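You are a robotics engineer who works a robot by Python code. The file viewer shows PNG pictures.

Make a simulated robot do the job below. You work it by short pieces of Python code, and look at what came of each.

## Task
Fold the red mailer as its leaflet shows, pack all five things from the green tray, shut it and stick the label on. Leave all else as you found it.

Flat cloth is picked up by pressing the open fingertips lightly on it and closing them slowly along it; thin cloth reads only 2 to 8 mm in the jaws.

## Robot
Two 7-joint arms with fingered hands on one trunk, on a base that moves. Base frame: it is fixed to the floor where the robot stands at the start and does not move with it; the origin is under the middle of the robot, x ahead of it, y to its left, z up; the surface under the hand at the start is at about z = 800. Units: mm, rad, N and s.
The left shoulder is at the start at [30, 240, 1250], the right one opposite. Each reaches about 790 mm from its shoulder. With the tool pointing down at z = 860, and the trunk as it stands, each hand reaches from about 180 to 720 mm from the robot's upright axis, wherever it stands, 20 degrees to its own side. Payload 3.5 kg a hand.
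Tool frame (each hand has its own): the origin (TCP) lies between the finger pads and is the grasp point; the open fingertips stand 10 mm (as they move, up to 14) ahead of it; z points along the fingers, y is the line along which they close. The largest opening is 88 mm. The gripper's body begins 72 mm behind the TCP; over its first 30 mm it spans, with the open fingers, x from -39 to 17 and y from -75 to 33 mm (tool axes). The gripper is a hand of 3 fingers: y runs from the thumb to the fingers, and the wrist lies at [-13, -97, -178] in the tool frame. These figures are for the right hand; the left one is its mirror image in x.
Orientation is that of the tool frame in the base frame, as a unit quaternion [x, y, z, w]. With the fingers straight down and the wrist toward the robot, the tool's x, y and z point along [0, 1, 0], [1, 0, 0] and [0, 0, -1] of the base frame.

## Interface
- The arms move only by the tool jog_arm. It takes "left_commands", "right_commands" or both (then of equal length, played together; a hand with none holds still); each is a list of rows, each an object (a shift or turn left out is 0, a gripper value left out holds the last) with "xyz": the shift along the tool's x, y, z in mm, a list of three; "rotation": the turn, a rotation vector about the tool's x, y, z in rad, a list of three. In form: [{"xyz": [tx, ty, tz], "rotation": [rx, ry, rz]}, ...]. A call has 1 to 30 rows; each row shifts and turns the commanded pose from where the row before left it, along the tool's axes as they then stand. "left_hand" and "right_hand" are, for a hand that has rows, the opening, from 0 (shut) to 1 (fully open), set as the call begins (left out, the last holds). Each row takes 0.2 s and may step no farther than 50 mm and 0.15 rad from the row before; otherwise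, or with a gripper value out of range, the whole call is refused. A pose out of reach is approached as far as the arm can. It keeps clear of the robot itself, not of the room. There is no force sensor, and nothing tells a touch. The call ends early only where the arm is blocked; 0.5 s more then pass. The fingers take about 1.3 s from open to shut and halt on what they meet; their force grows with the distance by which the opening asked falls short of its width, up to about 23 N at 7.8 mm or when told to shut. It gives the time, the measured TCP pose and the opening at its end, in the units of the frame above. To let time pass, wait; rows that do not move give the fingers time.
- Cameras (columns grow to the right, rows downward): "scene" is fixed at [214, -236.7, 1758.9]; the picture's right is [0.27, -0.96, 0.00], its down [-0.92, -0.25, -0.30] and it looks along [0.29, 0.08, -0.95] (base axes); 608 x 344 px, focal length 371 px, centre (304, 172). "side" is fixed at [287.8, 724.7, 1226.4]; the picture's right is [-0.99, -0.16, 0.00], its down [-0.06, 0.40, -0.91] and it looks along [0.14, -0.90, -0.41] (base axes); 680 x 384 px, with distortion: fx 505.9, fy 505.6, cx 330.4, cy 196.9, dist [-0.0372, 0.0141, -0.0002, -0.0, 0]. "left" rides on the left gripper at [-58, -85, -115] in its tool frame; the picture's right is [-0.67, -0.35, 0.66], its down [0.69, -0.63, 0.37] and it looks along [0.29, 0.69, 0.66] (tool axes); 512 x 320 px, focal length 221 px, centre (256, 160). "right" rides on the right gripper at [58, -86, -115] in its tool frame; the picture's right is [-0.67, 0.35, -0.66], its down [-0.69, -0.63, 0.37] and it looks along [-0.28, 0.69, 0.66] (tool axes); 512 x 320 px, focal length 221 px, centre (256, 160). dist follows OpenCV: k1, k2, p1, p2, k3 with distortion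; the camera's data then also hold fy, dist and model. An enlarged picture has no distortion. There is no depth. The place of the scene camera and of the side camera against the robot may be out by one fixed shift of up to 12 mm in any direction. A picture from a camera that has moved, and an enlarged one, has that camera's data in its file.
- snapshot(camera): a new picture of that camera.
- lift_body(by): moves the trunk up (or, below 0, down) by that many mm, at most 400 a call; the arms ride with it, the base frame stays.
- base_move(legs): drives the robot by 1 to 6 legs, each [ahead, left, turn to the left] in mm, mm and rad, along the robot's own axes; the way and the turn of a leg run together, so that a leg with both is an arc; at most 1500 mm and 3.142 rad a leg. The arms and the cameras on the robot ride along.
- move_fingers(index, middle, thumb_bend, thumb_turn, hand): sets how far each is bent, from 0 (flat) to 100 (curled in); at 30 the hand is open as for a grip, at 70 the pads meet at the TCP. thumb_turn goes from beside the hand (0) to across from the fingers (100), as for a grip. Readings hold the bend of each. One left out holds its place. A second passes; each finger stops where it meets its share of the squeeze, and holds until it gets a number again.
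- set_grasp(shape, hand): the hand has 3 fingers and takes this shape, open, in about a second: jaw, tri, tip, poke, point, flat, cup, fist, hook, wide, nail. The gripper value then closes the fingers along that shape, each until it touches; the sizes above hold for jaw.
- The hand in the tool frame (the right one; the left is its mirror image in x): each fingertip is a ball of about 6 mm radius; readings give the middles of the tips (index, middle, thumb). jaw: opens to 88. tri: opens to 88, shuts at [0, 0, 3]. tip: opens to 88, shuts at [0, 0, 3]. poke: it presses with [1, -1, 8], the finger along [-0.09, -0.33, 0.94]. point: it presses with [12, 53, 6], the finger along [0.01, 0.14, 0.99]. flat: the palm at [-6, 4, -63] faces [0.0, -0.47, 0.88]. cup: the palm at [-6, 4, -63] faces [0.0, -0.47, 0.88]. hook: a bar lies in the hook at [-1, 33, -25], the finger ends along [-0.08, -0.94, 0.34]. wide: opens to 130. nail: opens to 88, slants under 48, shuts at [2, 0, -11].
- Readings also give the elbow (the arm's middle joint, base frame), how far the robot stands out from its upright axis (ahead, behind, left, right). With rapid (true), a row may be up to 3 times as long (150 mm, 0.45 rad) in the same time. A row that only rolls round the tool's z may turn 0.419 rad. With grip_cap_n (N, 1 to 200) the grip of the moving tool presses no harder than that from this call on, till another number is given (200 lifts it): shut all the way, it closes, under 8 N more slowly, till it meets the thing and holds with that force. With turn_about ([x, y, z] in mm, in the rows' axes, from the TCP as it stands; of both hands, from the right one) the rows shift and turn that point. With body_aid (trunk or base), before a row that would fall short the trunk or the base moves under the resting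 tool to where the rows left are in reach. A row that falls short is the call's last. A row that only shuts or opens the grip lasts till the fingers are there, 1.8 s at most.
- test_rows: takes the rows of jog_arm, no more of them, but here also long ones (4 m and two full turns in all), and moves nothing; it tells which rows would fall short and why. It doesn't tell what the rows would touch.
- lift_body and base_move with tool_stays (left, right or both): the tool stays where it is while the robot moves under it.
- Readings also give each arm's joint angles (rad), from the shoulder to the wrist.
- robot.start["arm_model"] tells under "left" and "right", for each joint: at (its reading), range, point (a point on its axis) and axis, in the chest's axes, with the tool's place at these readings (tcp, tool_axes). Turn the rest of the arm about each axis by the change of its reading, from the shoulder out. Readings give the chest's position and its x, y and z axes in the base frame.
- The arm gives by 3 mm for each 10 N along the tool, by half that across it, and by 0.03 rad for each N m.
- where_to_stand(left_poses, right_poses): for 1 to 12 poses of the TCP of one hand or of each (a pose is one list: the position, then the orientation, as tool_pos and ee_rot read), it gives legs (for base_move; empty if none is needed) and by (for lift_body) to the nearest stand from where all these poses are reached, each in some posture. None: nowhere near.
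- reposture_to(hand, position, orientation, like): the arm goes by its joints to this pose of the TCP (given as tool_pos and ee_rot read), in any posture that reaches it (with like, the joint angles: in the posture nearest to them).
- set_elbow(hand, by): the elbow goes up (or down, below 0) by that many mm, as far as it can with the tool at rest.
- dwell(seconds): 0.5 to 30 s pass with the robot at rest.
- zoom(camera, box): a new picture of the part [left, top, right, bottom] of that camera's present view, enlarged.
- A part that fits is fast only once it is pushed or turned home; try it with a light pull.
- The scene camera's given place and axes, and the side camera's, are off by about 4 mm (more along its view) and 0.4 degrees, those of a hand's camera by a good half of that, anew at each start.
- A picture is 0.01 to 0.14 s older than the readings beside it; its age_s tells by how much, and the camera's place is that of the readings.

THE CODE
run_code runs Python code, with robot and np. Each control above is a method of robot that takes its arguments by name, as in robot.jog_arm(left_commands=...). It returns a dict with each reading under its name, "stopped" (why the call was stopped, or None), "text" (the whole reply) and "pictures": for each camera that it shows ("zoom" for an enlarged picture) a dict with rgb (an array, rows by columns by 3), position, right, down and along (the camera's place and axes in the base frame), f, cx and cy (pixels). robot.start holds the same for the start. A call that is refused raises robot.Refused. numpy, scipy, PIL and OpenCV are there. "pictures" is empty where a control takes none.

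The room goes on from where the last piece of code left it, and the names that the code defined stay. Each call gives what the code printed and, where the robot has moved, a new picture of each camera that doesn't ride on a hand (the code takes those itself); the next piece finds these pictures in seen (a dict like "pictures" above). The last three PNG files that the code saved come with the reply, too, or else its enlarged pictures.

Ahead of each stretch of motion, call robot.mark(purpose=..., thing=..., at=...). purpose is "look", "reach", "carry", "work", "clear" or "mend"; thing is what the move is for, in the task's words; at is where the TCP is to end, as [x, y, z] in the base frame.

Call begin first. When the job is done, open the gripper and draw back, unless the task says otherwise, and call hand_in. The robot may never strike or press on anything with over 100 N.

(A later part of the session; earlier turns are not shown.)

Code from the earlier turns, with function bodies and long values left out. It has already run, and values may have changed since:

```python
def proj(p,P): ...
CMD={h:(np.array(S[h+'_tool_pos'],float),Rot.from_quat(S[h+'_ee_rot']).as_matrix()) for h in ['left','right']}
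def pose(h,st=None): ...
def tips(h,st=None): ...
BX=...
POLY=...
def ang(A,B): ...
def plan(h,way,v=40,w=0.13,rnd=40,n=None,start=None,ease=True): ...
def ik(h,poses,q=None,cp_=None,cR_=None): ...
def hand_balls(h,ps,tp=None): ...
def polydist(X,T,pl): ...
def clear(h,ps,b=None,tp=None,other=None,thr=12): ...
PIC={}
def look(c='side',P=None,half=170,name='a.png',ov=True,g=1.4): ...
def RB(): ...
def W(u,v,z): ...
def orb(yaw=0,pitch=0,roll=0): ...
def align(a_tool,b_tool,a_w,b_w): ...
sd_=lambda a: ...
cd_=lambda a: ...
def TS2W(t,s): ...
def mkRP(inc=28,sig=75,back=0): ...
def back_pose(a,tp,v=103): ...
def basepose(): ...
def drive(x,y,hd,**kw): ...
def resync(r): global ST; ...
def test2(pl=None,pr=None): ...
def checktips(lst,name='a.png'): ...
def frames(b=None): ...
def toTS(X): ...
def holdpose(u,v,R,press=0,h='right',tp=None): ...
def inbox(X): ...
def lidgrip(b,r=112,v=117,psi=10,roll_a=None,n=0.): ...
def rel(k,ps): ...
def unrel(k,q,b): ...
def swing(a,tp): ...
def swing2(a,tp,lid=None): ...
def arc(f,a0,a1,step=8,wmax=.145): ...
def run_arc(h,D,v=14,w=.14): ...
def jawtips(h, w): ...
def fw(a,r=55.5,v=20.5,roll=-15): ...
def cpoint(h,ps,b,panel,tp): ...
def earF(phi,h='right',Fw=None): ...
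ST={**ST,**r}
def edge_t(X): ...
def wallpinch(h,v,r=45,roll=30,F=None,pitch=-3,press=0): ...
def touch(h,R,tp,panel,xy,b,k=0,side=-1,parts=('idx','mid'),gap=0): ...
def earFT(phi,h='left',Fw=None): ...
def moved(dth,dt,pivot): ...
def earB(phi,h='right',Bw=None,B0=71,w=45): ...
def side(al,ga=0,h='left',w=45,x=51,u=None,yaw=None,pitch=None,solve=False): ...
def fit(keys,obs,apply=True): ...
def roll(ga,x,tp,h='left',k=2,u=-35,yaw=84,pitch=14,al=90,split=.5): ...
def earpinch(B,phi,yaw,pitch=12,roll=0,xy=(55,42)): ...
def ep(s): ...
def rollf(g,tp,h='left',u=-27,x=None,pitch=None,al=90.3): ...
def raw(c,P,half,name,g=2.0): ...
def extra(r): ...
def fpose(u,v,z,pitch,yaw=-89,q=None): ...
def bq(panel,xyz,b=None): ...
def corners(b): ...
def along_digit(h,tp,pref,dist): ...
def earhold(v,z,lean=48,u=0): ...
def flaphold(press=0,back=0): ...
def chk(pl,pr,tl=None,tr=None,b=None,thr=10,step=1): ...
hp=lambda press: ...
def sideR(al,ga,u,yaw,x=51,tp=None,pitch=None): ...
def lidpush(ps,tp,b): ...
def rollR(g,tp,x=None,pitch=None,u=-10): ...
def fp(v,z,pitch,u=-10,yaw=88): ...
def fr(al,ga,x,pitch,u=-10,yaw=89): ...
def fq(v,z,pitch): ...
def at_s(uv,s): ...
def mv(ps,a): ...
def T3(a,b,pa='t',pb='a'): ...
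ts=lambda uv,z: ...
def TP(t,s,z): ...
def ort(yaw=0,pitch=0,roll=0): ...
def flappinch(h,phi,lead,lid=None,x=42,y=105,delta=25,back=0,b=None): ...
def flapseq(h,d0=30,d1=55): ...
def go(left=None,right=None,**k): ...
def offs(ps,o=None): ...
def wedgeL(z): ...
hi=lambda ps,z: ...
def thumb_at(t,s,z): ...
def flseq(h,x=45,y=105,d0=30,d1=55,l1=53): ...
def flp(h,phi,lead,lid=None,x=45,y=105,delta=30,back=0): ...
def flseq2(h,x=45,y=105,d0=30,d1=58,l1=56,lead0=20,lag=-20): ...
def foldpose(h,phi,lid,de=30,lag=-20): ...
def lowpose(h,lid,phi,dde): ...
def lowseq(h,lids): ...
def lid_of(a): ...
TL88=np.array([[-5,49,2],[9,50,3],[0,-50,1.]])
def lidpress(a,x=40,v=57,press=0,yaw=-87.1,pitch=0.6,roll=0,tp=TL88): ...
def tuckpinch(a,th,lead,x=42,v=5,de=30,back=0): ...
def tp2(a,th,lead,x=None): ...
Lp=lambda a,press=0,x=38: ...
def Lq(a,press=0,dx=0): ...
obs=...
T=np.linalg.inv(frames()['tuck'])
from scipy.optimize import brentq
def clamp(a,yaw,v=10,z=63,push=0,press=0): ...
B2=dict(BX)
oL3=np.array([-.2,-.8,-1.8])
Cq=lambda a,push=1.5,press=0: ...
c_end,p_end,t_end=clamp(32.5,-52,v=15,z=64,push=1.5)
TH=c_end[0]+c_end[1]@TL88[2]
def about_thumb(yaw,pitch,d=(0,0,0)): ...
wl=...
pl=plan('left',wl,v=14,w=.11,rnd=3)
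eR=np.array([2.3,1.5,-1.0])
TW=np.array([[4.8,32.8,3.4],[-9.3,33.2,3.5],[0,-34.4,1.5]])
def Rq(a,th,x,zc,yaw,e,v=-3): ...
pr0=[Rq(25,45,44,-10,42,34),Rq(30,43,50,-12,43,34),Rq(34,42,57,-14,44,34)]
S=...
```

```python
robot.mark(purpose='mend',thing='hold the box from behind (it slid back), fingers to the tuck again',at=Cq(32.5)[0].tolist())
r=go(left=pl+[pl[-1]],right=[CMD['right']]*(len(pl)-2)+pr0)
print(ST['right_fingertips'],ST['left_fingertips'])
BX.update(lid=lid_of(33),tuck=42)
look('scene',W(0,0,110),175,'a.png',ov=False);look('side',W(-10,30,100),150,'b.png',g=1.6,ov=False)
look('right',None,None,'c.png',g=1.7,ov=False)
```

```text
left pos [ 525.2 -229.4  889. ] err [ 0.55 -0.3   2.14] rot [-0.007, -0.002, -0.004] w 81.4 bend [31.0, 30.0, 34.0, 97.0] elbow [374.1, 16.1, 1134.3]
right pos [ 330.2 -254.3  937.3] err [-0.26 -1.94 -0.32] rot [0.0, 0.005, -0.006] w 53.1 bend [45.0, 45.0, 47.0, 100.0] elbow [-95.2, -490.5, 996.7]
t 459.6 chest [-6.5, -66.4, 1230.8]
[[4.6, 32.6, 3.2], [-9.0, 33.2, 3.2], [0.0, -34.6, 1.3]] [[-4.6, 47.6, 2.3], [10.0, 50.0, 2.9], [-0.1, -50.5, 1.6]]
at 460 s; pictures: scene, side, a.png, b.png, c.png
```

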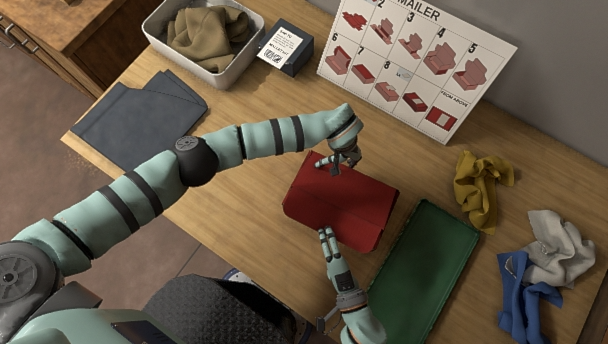

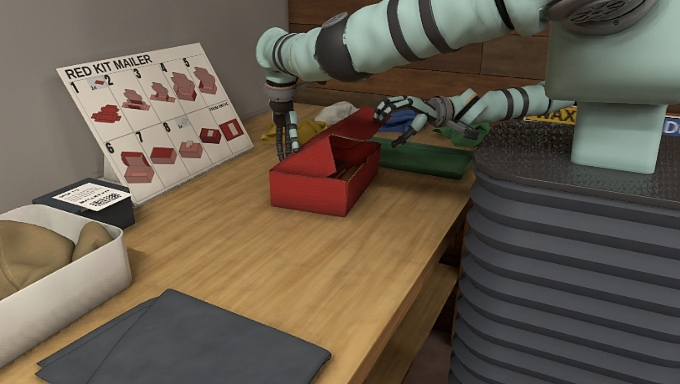

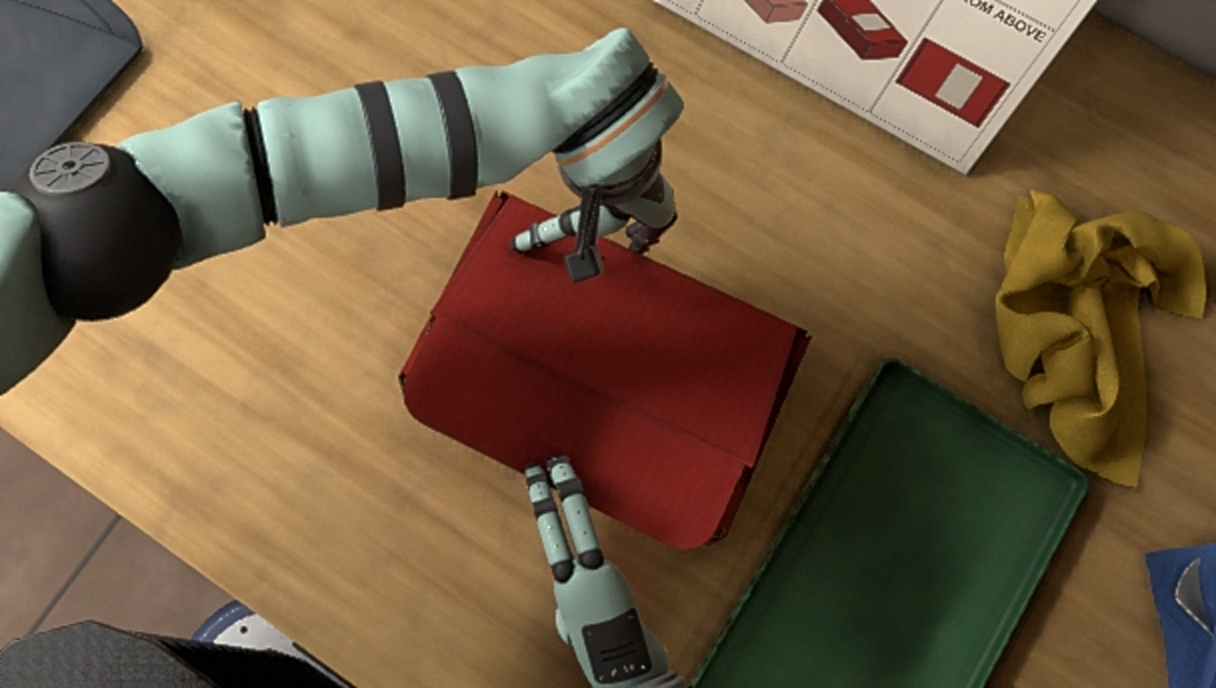

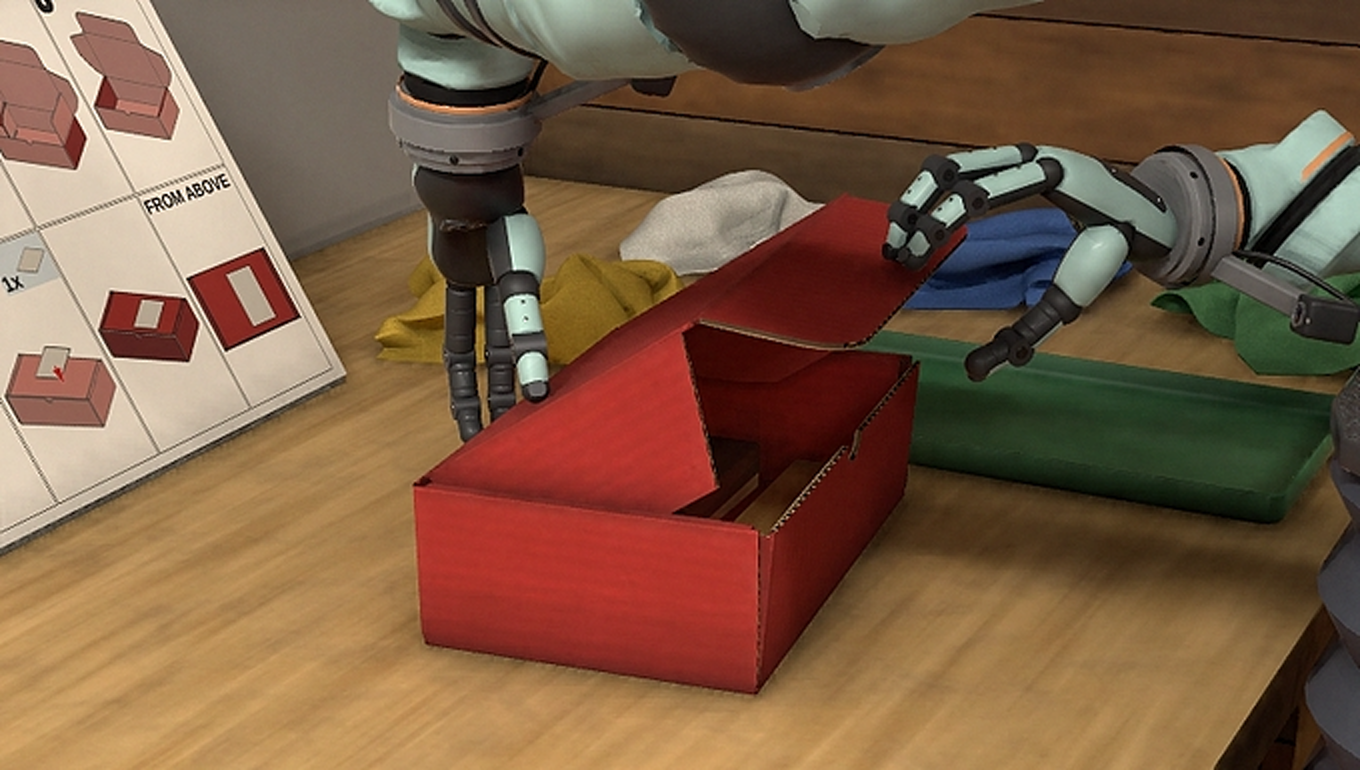

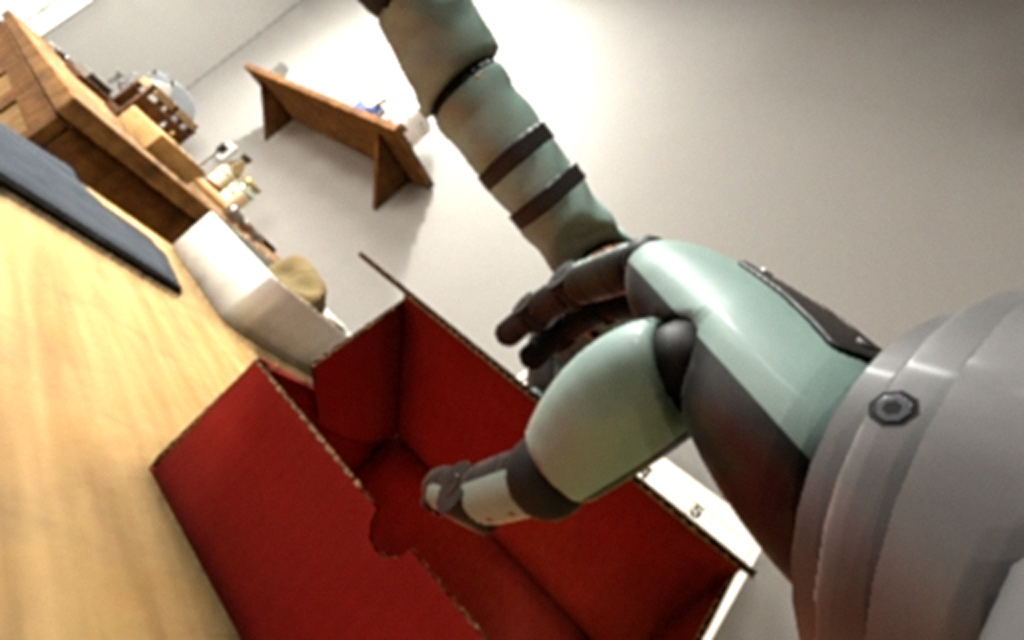

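```python
obs=[('b','oL',(74,-77.5,-1.5),(414,486)),('b','base',(77.5,124.2,-1.5),(424,642)),('b','oL',(74,77.5,-1.5),(758,530)),('b','base',(-77.5,124.2,-1.5),(757,693)),('b','base',(-77.5,-124.2,-1.5),(905,493)),('b','lid',(150,112.5,-1.5),(695,323)),('b','lid',(150,-112.5,-1.5),(840,195)),('b','flL',(63,-120,0),(718,486)),('b','F',(73,120.3,0),(918,362)),
('a','oL',(74,77.5,-1.5),(398,378)),('a','oR',(74,77.5,-1.5),(812,337)),('a','oL',(74,-77.5,-1.5),(497,193)),('a','lid',(150,112.5,-1.5),(431,314)),('a','lid',(150,-112.5,-1.5),(753,467)),('a','tuck',(67,-88,-1.5),(668,547)),('a','tuck',(67,88,-1.5),(420,422)),
('c','lid',(150,112.5,1.5),(405,298)),('c','F',(73,-120.3,0),(260,361)),('c','base',(-77.5,124.2,-1.5),(150,466)),('c','tuck',(64,98,0),(360,253)),('c','tuck',(64,-98,0),(754,573))]
fit(['x','y','th','lid','B','F','tuck'],obs)
print('a',180-BX['B']-BX['lid'])
T=np.linalg.inv(frames()['lid']);print([(T@np.r_[x,1])[:3] for x in tips('left')])
T=np.linalg.inv(frames()['B']);print([(T@np.r_[x,1])[:3] for x in tips('left')])
T=np.linalg.inv(frames()['tuck']);print([(T@np.r_[x,1])[:3] for x in tips('right')])
raw('scene',tips('left')[0],40,'a.png',g=1.6);raw('left',tips('left')[0],60,'b.png',g=1.8);raw('scene',tips('right')[1],40,'c.png',g=1.6)
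```

```text
{'x': 452.2, 'y': -267.3, 'th': -0.187, 'lid': 59.3, 'B': 87.5, 'F': 85.5, 'tuck': 39.3} res mm [0.9 1.4 0.4 1.3 1.  0.9 2.8 1.4 0.8 2.2 1.2 0.8 1.4 1.3 3.8 1.4 3.4 1.8 3.1 0.6 4.1]
a 33.17671740127775
[array([-10.58,  15.57,   4.87]), array([-22.12,  23.01,  -0.67]), array([55.98, 86.71, -7.53])]
[array([63.42, 15.57, -6.61]), array([ 62.29,  23.01, -19.37]), array([108.03,  86.71,  44.31])]
[array([ 63.38,   7.82, -12.75]), array([ 53.79,  -1.82, -12.19]), array([ 94.54, -22.46,  38.75])]
at 460 s; pictures: a.png, b.png, c.png
```

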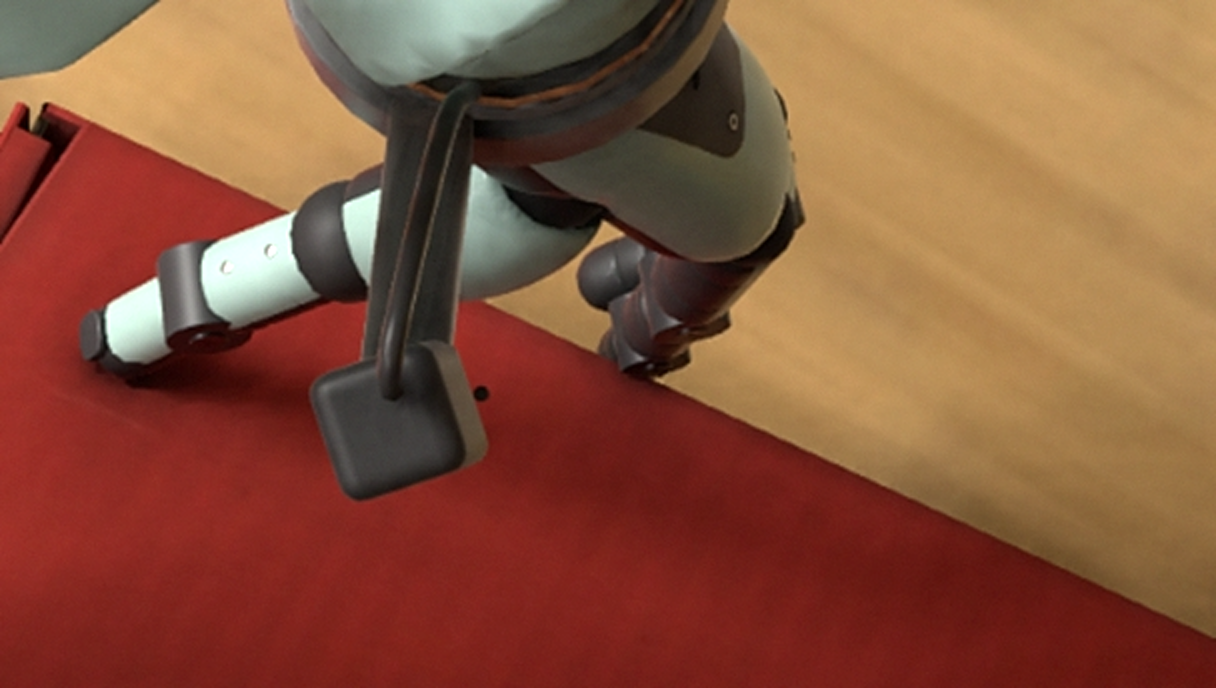

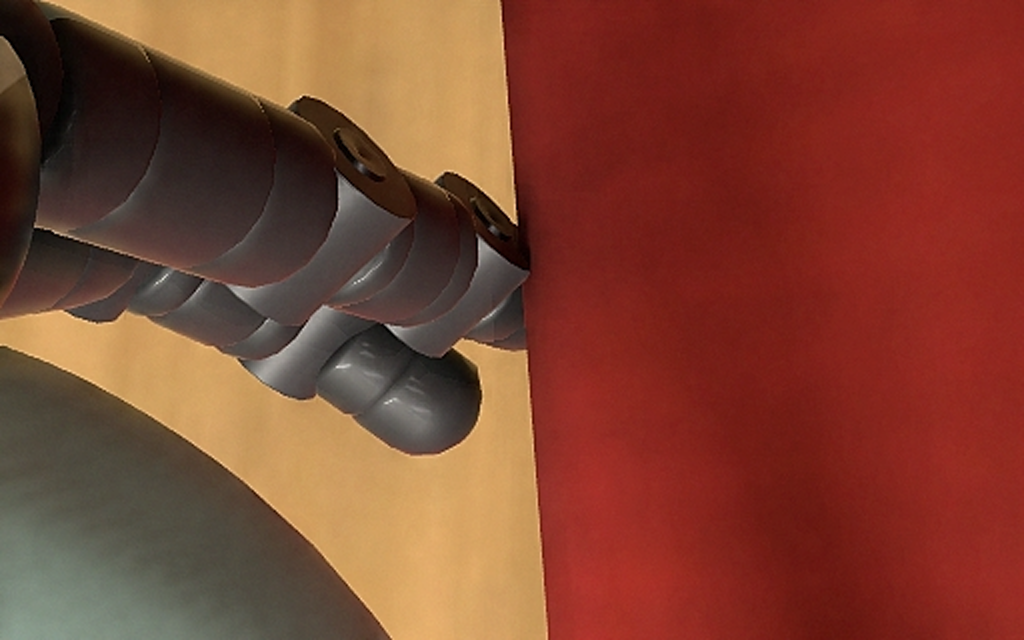

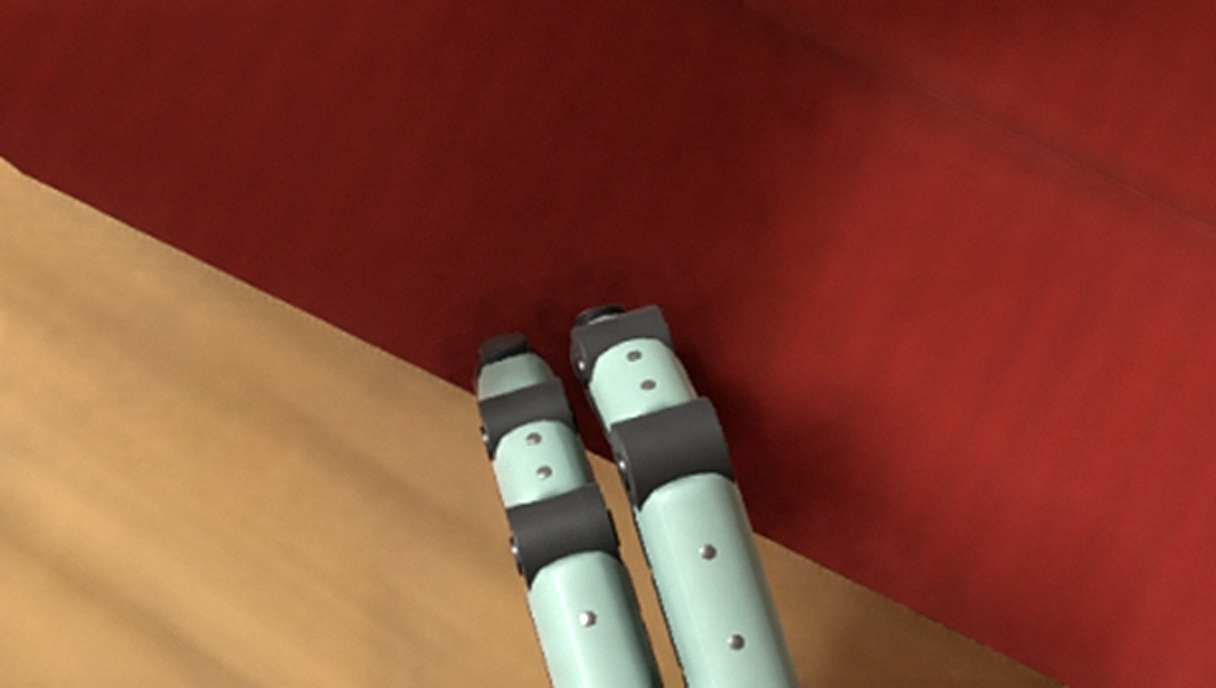

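```python
ub=RB()[:,0];vb=RB()[:,1];B2=dict(BX)
S=[(33,40,58,-7.5,44,34),(31,48,57.5,-7.3,44,33),(30.5,57,56.5,-7.3,44,32),(30.5,66,55.5,-7.3,44,31),(30.5,75,54.5,-7.3,45,30),(30.5,84,53.5,-7.3,46,30),(30.3,93,52.5,-7.3,47,31),(29.5,101,52,-7.3,49,32),(29,106,51.5,-7.3,50,33),(28.8,109,51.3,-7.3,50,33)]
LA=[(32.5,1.2),(32.5,1.5),(32.5,2),(32.5,2.5),(32.5,3),(32,3.2),(31,3.4),(30,3.5),(29.3,3.5),(29,3.5)]
eR=np.array([1.8,1.5,-.5])
pr=[Rq(*s) for s in S];pl=[Cq(a,p) for a,p in LA]
print(pl[0][0]-CMD['left'][0],ang(pl[0][1],CMD['left'][1]))
robot.mark(purpose='work',thing="fold the lid's front tuck",at=pr[-1][0].tolist())
r=go(left=pl,right=pr)
print(ST['right_fingertips'],ST['left_fingertips'])
look('scene',W(0,0,110),175,'a.png',ov=False);look('side',W(-10,30,100),150,'b.png',g=1.6,ov=False)
look('right',None,None,'c.png',g=1.7,ov=False)
```

```text
[-0.48 -0.43 -0.03] 0.005426754180918945
left pos [ 525.4 -227.8  888.2] err [3.79 0.72 2.4 ] rot [-0.007, -0.013, 0.005] w 79.7 bend [30.0, 30.0, 34.0, 97.0] elbow [378.7, 32.0, 1131.4]
right pos [ 361.7 -262.8  872.4] err [-3.14 -0.49  1.45] rot [0.005, -0.006, -0.001] w 55.8 bend [47.0, 44.0, 44.0, 98.0] elbow [-47.0, -482.6, 986.4]
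t 462.9 chest [-7.0, -66.4, 1230.9]
[[5.4, 31.4, 2.9], [-9.2, 34.4, 3.1], [1.5, -37.3, 2.5]] [[-1.5, 52.5, 0.9], [10.0, 50.0, 2.9], [-0.1, -50.5, 1.6]]
at 465 s; pictures: scene, side, a.png, b.png, c.png
```

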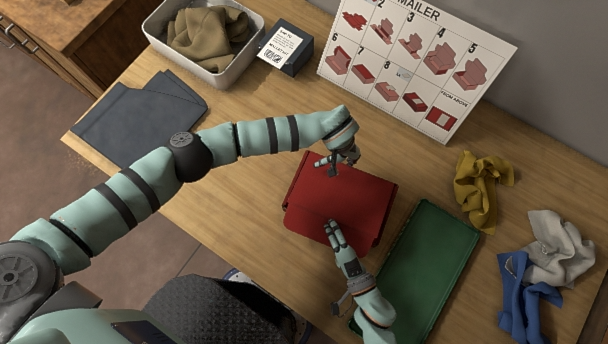

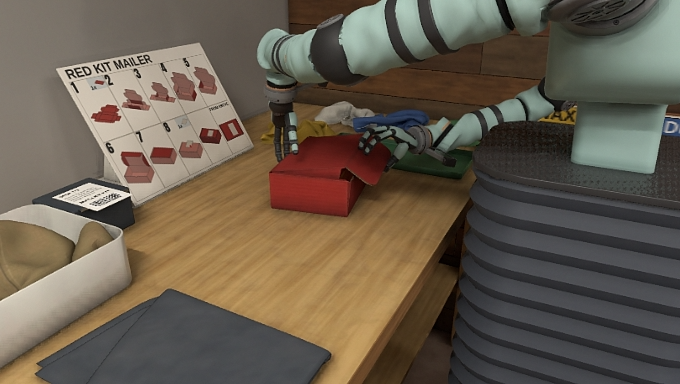

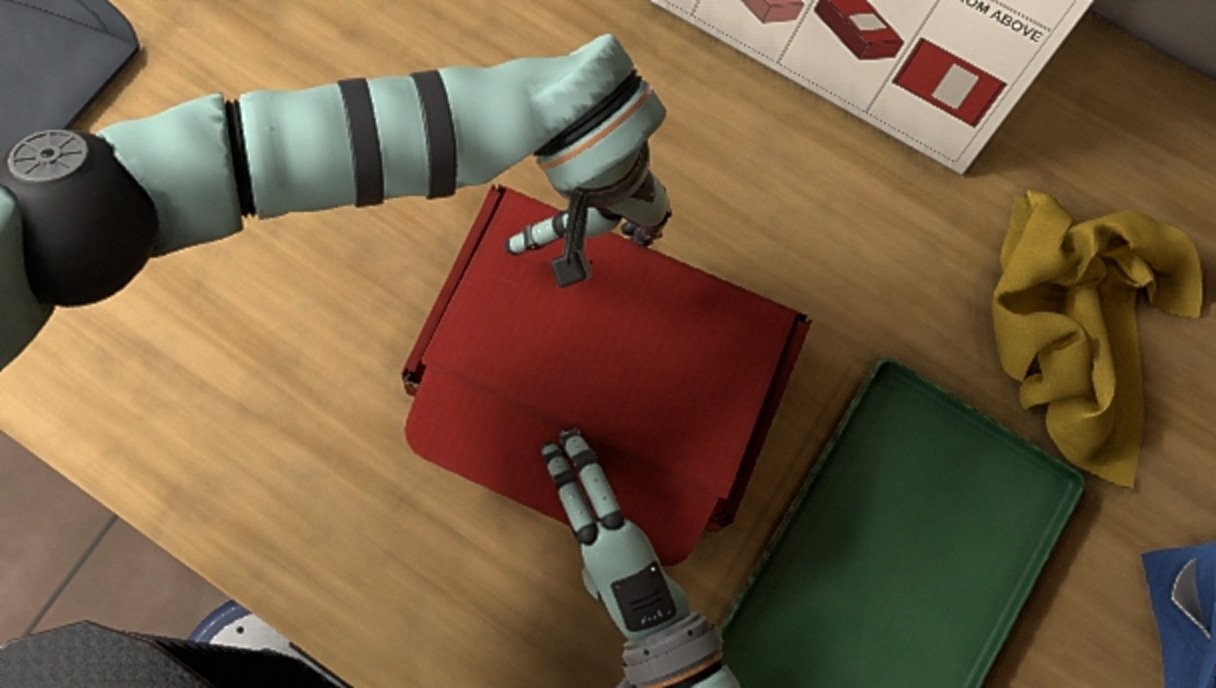

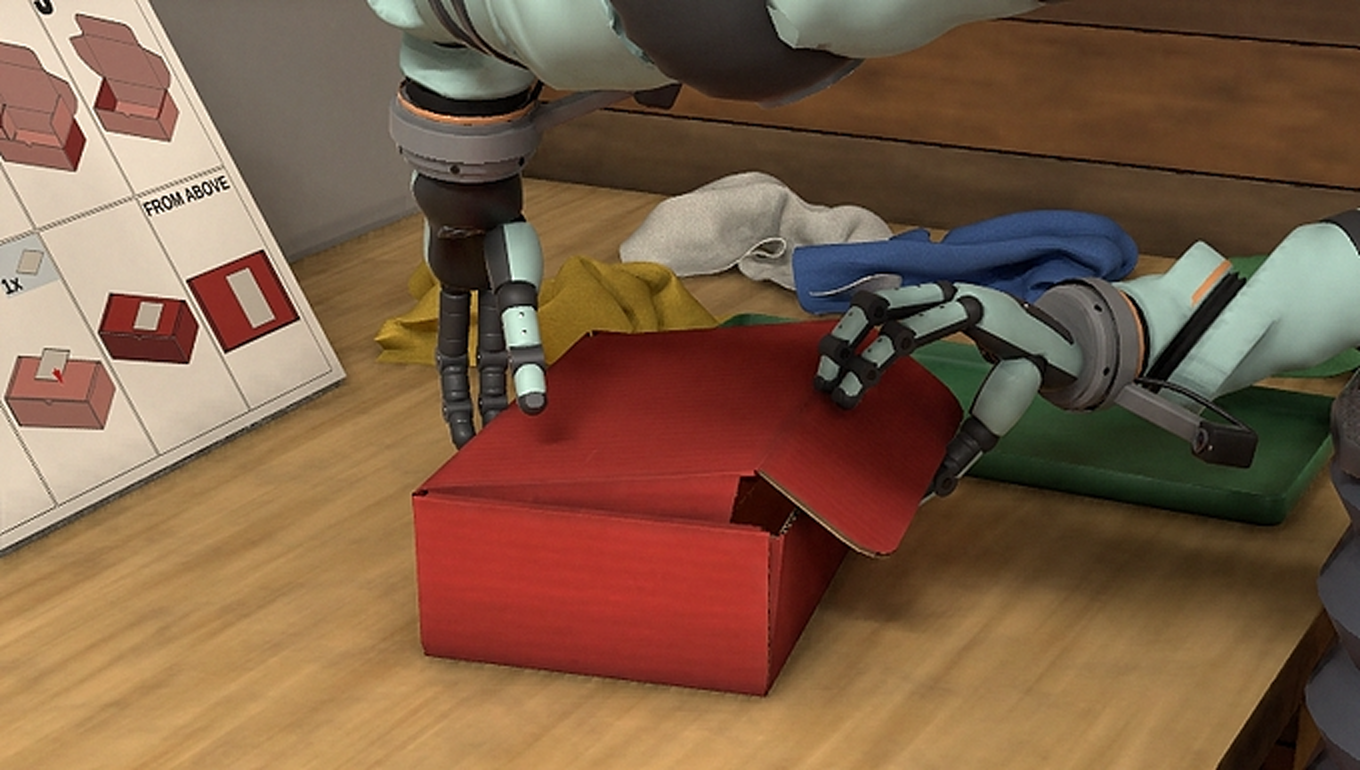

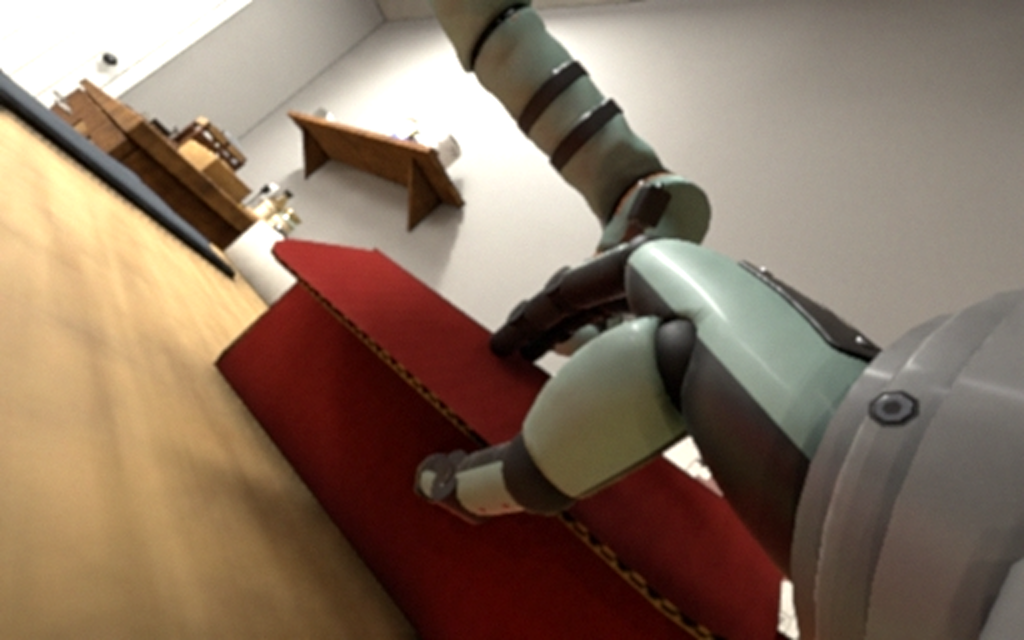

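```python
look('scene',W(0,0,110),175,'a.png',ov=False);look('side',W(-10,30,100),150,'b.png',g=1.6,ov=False)
BX.update(lid=85,tuck=42)
obs=[('b','oL',(74,-77.5,-1.5),(412,495)),('b','base',(77.5,124.2,-1.5),(423,654)),('b','oL',(74,77.5,-1.5),(768,532)),('b','base',(-77.5,124.2,-1.5),(766,696)),('b','lid',(150,112.5,-1.5),(757,471)),('b','tuck',(62,102,0),(868,555)),
('a','oL',(74,77.5,-1.5),(402,375)),('a','oR',(74,77.5,-1.5),(812,322)),('a','oL',(74,-77.5,-1.5),(492,186)),('a','lid',(150,112.5,-1.5),(421,360)),('a','lid',(150,-112.5,-1.5),(727,498)),('a','tuck',(67,88,-1.5),(422,458)),
('c','lid',(150,112.5,-1.5),(377,250)),('c','base',(-77.5,124.2,-1.5),(217,363)),('c','tuck',(62,102,0),(272,250))]
fit(['x','y','th','lid','B','tuck'],obs)
print('a',180-BX['B']-BX['lid'])
T=np.linalg.inv(frames()['B']);print([(T@np.r_[x,1])[:3] for x in tips('left')])
T=np.linalg.inv(frames()['tuck']);print([(T@np.r_[x,1])[:3] for x in tips('right')])
print(clear('right',pose('right'),None,None,thr=15))
raw('side',tips('right')[2]+[0,0,20],60,'c.png',g=1.8)
```

```text
{'x': 457.3, 'y': -267.0, 'th': -0.1453, 'lid': 84.7, 'B': 86.9, 'tuck': 43.7} res mm [1.3 1.5 3.1 3.1 4.9 0.6 3.  1.8 3.9 3.8 0.5 3.7 4.  4.3 1.8]
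a 8.472978699962368
[array([63.35,  9.96, -8.11]), array([ 63.15,  19.24, -15.62]), array([104.99,  85.78,  47.84])]
[array([ 14.45,   8.19, -11.18]), array([ 3.27, -0.35, -6.26]), array([ 65.93, -21.96,  23.11])]
lid:mid3 0.5; tuck:mid3 -1.4
at 469 s; pictures: a.png, b.png, c.png
```

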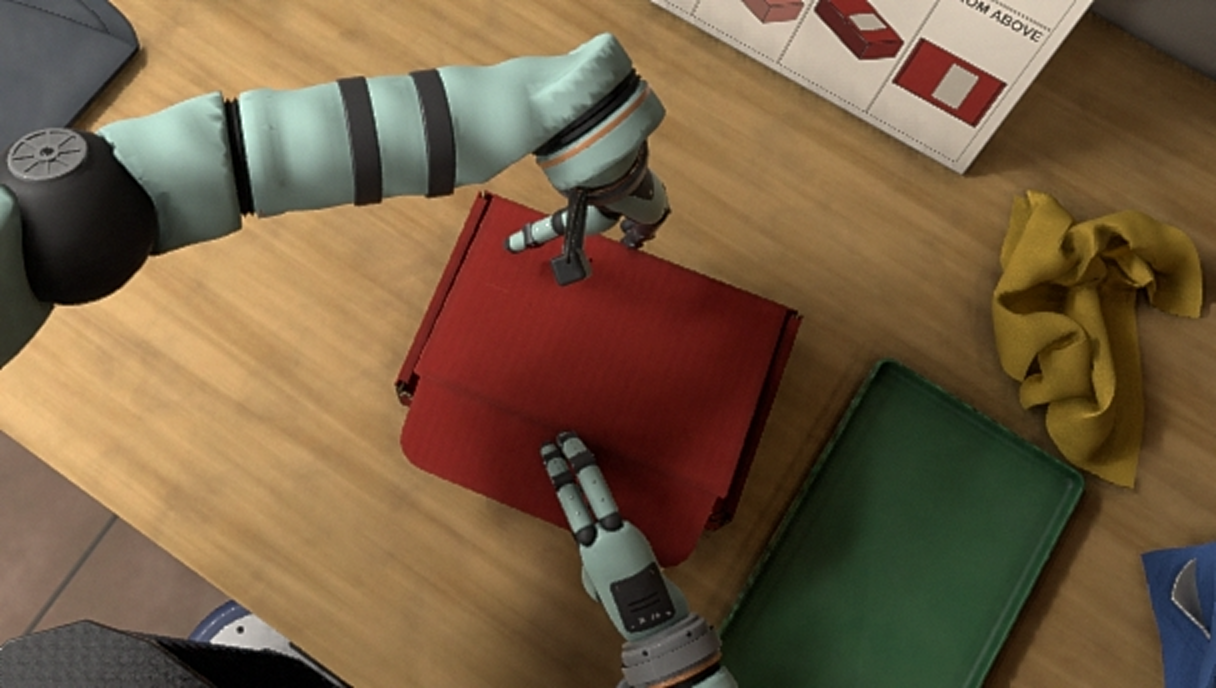

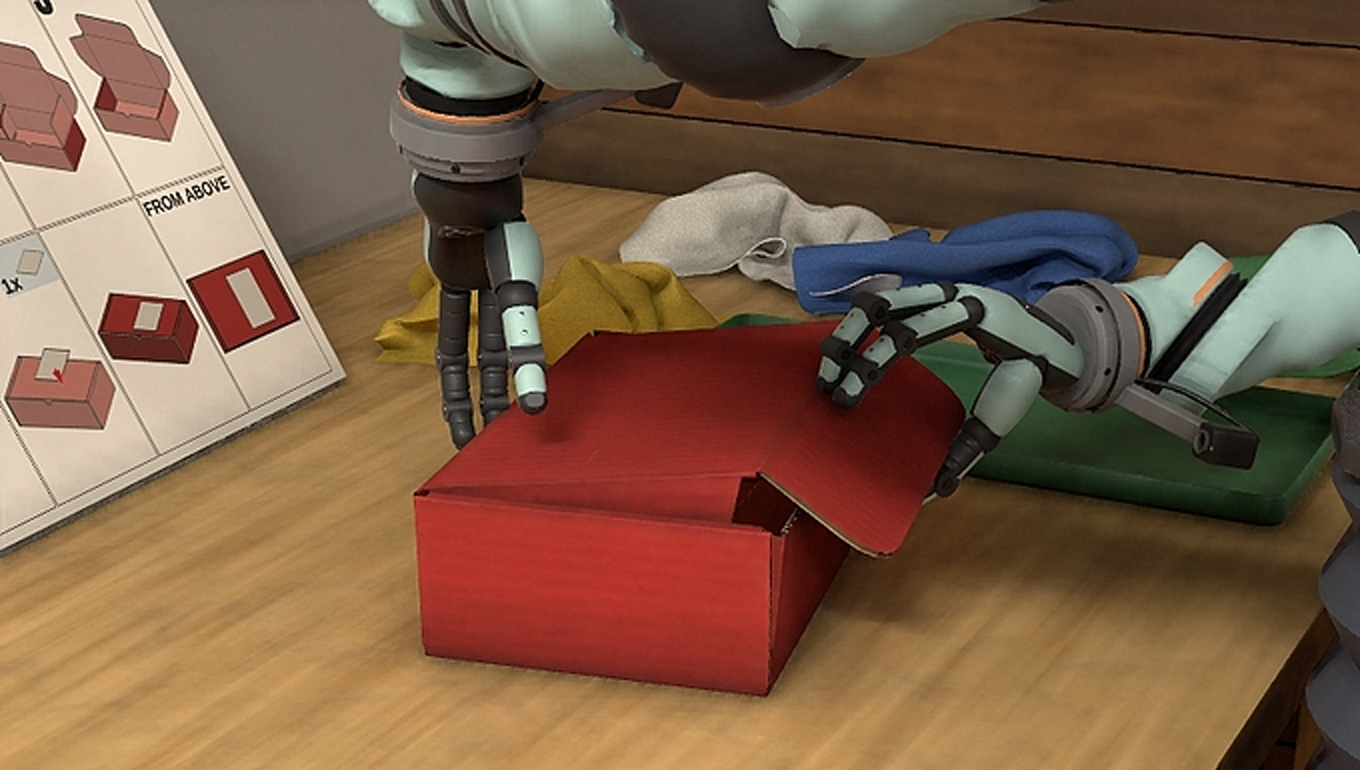

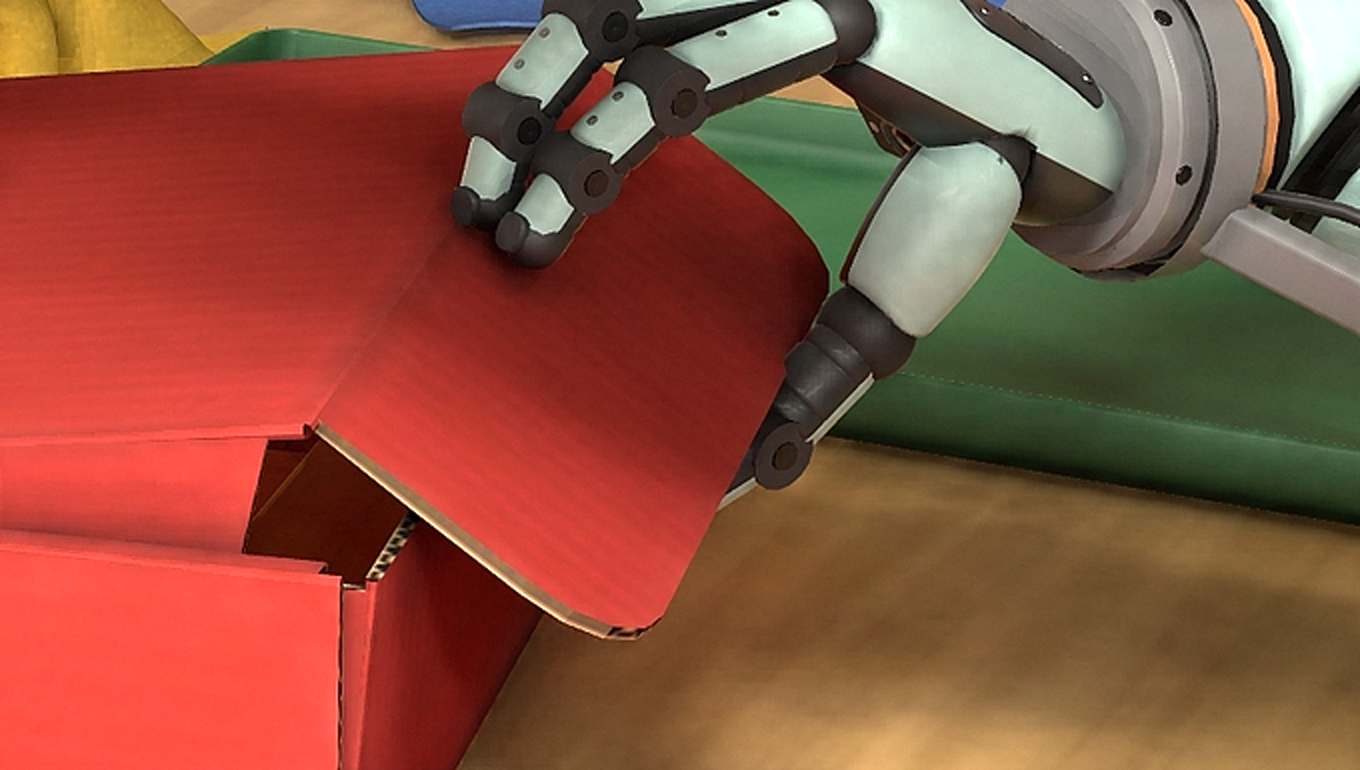

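```python
import inspect
raw('side',W(0,0,70),150,'a.png')
raw('scene',W(0,0,70),150,'b.png')
r=robot.snapshot(camera='right')
from PIL import Image
Image.fromarray(r['pictures']['right']['rgb']).resize((1024,640)).save('c.png')
```

```text
at 473 s; pictures: a.png, b.png, c.png
```

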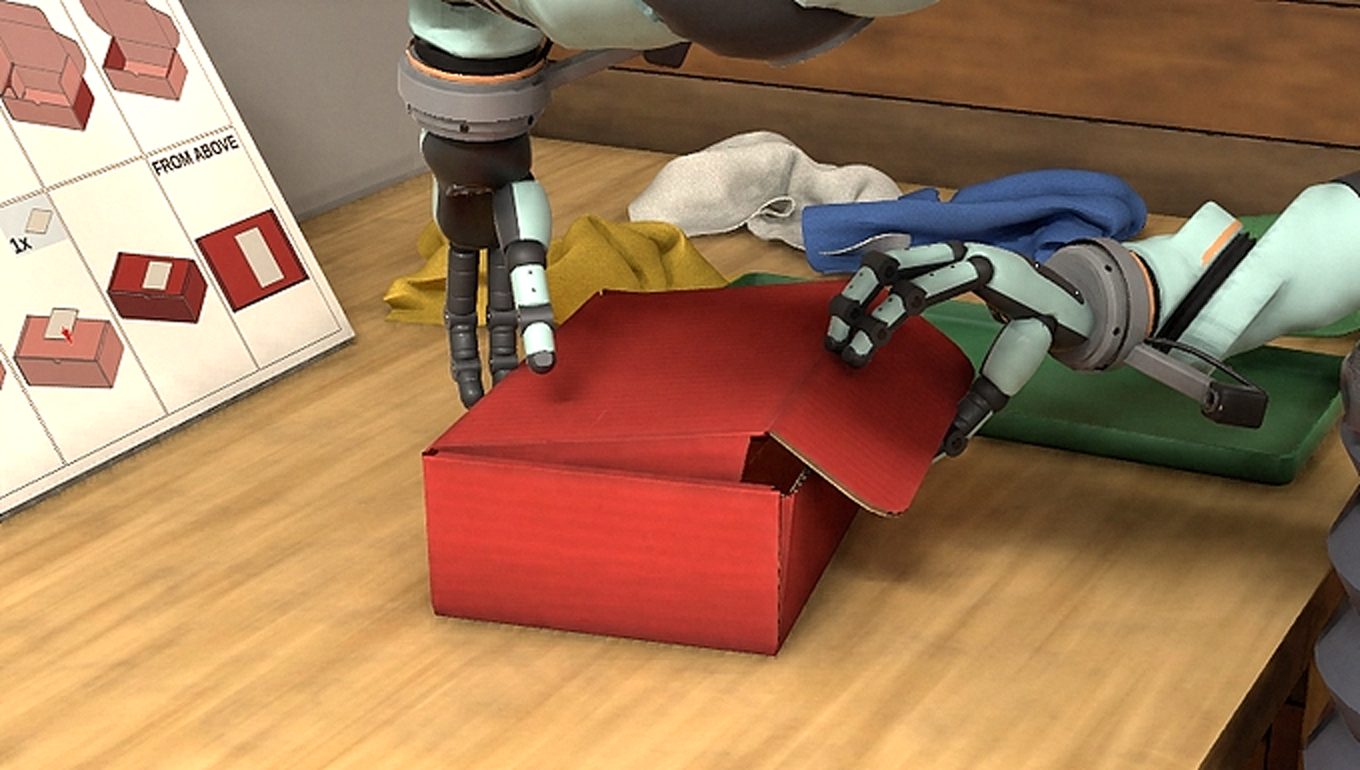

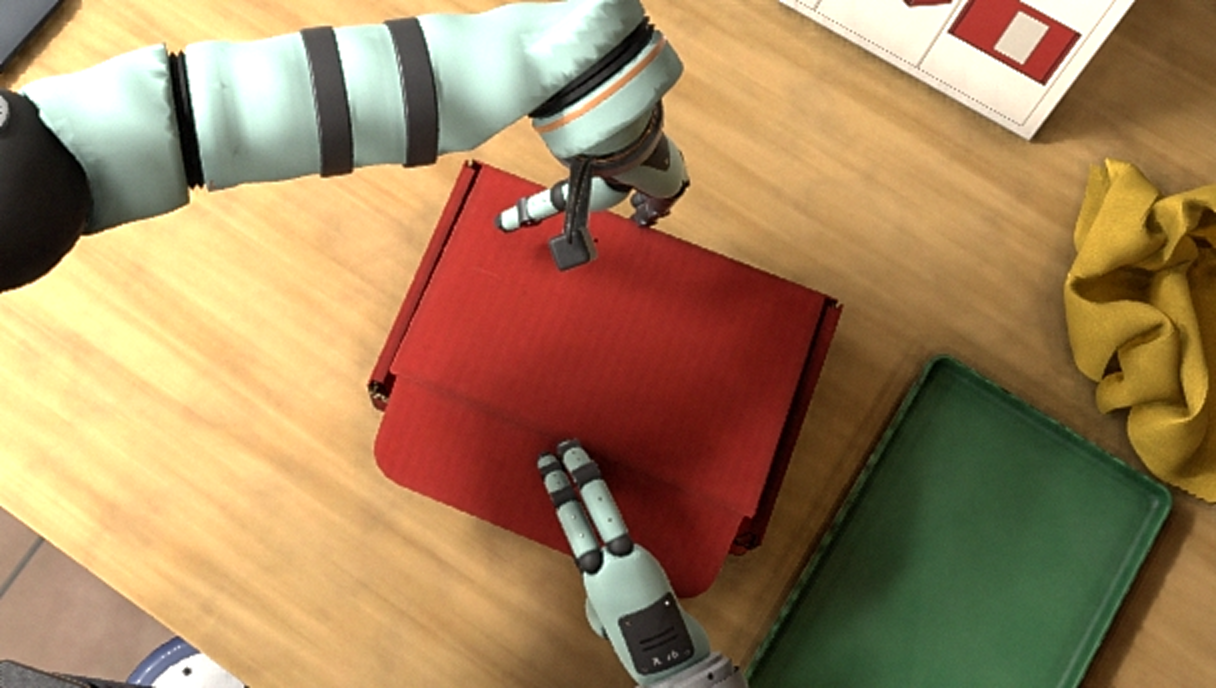

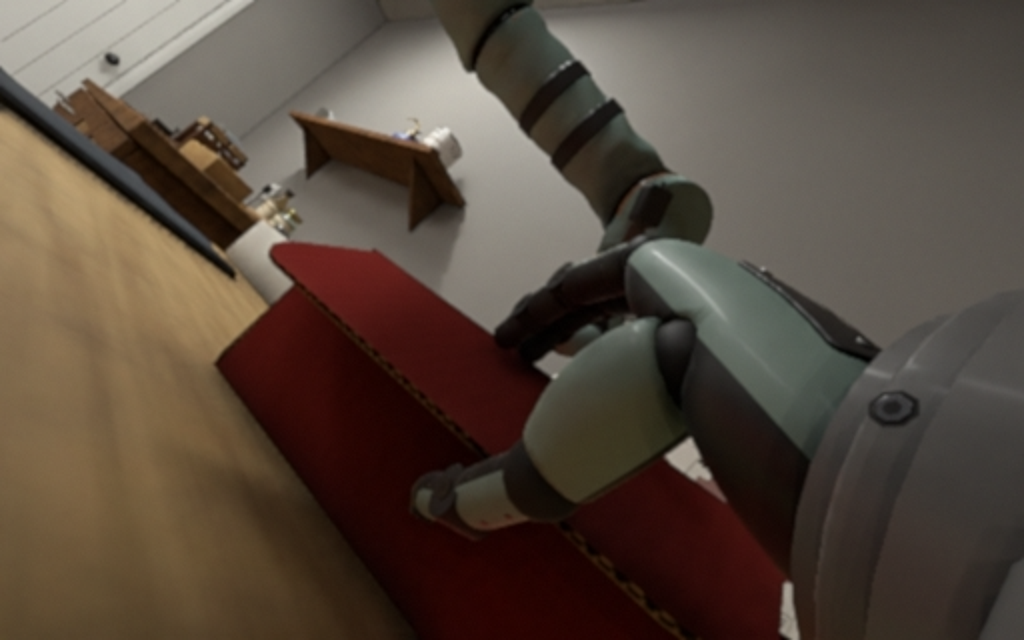

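```python
obs=[('a','oL',(74,-77.5,-1.5),(423,456)),('a','oL',(74,77.5,-1.5),(780,493)),('a','base',(77.5,124.2,-1.5),(433,614)),('a','base',(-77.5,124.2,-1.5),(777,654)),('a','lid',(150,112.5,-1.5),(767,433)),
('b','oL',(74,-77.5,-1.5),(469,160)),('b','oL',(74,77.5,-1.5),(367,386)),('b','oR',(74,77.5,-1.5),(843,305)),('b','lid',(150,112.5,0),(391,373)),('b','lid',(150,-112.5,0),(753,517)),('a','tuck',(67,88,0),(905,510))]
for o in obs:
    X=(frames()[o[1]]@np.r_[o[2],1])[:3]; print(o, np.round(proj(PIC[o[0]],X)[0]*2,0))
fit(['x','y','th','B','lid','tuck'],obs,apply=False)
print(POLY['tuck'],POLY['lid'],POLY['F'],POLY['flL'])
print({k:v for k,v in ST.items() if k not in('pictures','text')})
```

```text
('a', 'oL', (74, -77.5, -1.5), (423, 456)) [420. 451.]
('a', 'oL', (74, 77.5, -1.5), (780, 493)) [769. 490.]
('a', 'base', (77.5, 124.2, -1.5), (433, 614)) [429. 610.]
('a', 'base', (-77.5, 124.2, -1.5), (777, 654)) [767. 655.]
('a', 'lid', (150, 112.5, -1.5), (767, 433)) [754. 427.]
('b', 'oL', (74, -77.5, -1.5), (469, 160)) [476. 158.]
('b', 'oL', (74, 77.5, -1.5), (367, 386)) [373. 378.]
('b', 'oR', (74, 77.5, -1.5), (843, 305)) [850. 312.]
('b', 'lid', (150, 112.5, 0), (391, 373)) [396. 363.]
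('b', 'lid', (150, -112.5, 0), (753, 517)) [754. 518.]
('a', 'tuck', (67, 88, 0), (905, 510)) [895. 510.]
{'x': 457.0, 'y': -264.0, 'th': -0.1178, 'B': 88.0, 'lid': 84.0, 'tuck': 42.4} res mm [1.  0.6 1.2 1.6 0.5 1.6 1.9 1.  0.8 0.1 1.2]
[(0, -107.5), (48, -107.5), (62, -102), (67, -88), (67, 88), (62, 102), (48, 107.5), (0, 107.5)] [(0, -112.5), (150, -112.5), (150, 112.5), (0, 112.5)] [(0, -120.3), (73, -120.3), (73, 120.3), (0, 120.3)] [(0, -2), (16, -6), (32, -17), (46, -34), (63, -64), (63, -120), (0, -143)]
{'stopped': None, 'time_s': 462.9, 'left_tool_pos': [525.4, -227.8, 888.2], 'left_ee_rot': [0.946, 0.233, -0.05, -0.22], 'left_width': 79.7, 'left_shape': 'jaw', 'left_bend': [30.0, 30.0, 34.0, 97.0], 'left_fingertips': [[-1.5, 52.5, 0.9], [10.0, 50.0, 2.9], [-0.1, -50.5, 1.6]], 'left_joint angles': [1.25, 0.213, -1.044, 0.834, -2.477, 1.525, 2.723], 'left_elbow': [378.7, 32.0, 1131.4], 'right_tool_pos': [361.7, -262.8, 872.4], 'right_ee_rot': [0.376, 0.792, 0.434, 0.206], 'right_width': 55.8, 'right_shape': 'jaw', 'right_bend': [47.0, 44.0, 44.0, 98.0], 'right_fingertips': [[5.4, 31.4, 2.9], [-9.2, 34.4, 3.1], [1.5, -37.3, 2.5]], 'right_joint angles': [0.159, 0.665, -0.721, 1.677, -0.333, 0.524, 0.607], 'right_elbow': [-47.0, -482.6, 986.4], 'trunk travel left (down, up)': [-306.0, 148.0], 'robot x, y, heading': [2.2, -71.9, -0.316], 'stands out': [610.0, 264.0, 302.0, 488.0], 'chest position': [-7.0, -66.4, 1230.9], 'chest axes': [[0.9484, -0.3109, -0.0623], [0.3116, 0.9502, 0.0011], [0.0589, -0.0204, 0.9981]], 'arm_model': {'left': {'at': [0.30177, -0.10821, -0.35517, 2.25671, 0.66026, -2.4583, 1.22505], 'range': [[-1.15192, 2.96706], [-0.40143, 2.56563], [-2.56563, 2.56563], [0.03491, 2.51327], [-2.86234, 2.86234], [-2.86234, 2.86234], [-3.00197, 3.00197]],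 'point': [[38.0, 173.9, 1.0], [44.0, 241.1, 1.8], [68.7, 230.1, -84.4], [151.2, 192.3, -276.8], [217.5, 158.7, -216.2], [312.1, 109.5, -53.7], [347.3, 109.4, -96.0]], 'axis': [[0.0004, -0.9556, -0.2948], [0.9544, -0.0877, 0.2855], [-0.2743, 0.1209, 0.954], [-0.4427, -0.8966, -0.0137], [-0.4869, 0.2532, -0.836], [-0.9462, -0.2935, -0.1361], [-0.6394, 0.0005, 0.7689]], 'slides': [False, False, False, False, False, False, False], 'tcp': [417.4, 96.7, -226.7], 'tool_axes': [[0.0, 1.0, -0.0007], [0.9989, 0.0001, 0.0479], [0.0479, -0.0007, -0.9989]]}, 'right': {'at': [0.22829, 0.32655, 0.01117, 2.06176, 0.87685, -1.91672, 0.81734], 'range': [[-1.15192, 2.96706], [-0.40143, 2.56563], [-2.56563, 2.56563], [0.03491, 2.51327], [-2.86234, 2.86234], [-2.86234, 2.86234], [-3.00197, 3.00197]], 'point': [[38.0, -172.1, 1.3], [42.5, -239.3, 1.8], [63.1, -267.7, -81.5], [139.2, -332.2, -269.4], [227.0, -321.4, -232.2], [373.0, -282.9, -109.8], [408.2, -282.9, -152.1]], 'axis': [[-0.0005, -0.9551, 0.2962], [-0.9737, -0.067, -0.2176], [0.2276, -0.3139, -0.9218], [-0.0174, -0.9478, 0.3184], [0.7512, 0.1977, 0.6297], [0.8053, -0.5925, 0.0196], [0.6394, -0.0006, -0.7689]], 'slides': [False, False, False, False, False, False, False], 'tcp': [478.3, -270.4, -282.8], 'tool_axes': [[0.0001, 1.0, -0.0007], [0.9989, -0.0001, 0.0479], [0.0479, -0.0007, -0.9989]]}}, "left joints allow a turn about the tool's z of": [0.349, -0.175], "right joints allow a turn about the tool's z of": [1.571, -3.491], 'stopped in row 9 (right hand)': 'the arm was blocked; the commanded pose is now the measured one', 'right hand out of reach, approached as far as the arm can': 'row 11 (row 11: joint 4 at its end (1 is at the shoulder); short by 5.0 mm and 0.035 rad)'}
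at 473 s; pictures: none, as the robot has not moved
```

```python
fit(['x','y','th','B','lid','tuck'],obs,apply=True)
ub=RB()[:,0];vb=RB()[:,1]
r=robot.zoom(camera='side',box=[0,40,240,240]);Image.fromarray(r['pictures']['zoom']['rgb']).resize((1200,1000)).save('c.png')
r=robot.snapshot(camera='scene');im=r['pictures']['scene']['rgb'];Image.fromarray(im).resize((1216,688)).save('d.png')
r=robot.snapshot(camera='side');im=r['pictures']['side']['rgb'];Image.fromarray(im).resize((1360,768)).save('e.png')
```

```text
{'x': 457.0, 'y': -264.0, 'th': -0.1178, 'B': 88.0, 'lid': 84.0, 'tuck': 42.4} res mm [1.  0.6 1.2 1.6 0.5 1.6 1.9 1.  0.8 0.1 1.2]
at 477 s; pictures: c.png, d.png, e.png
```

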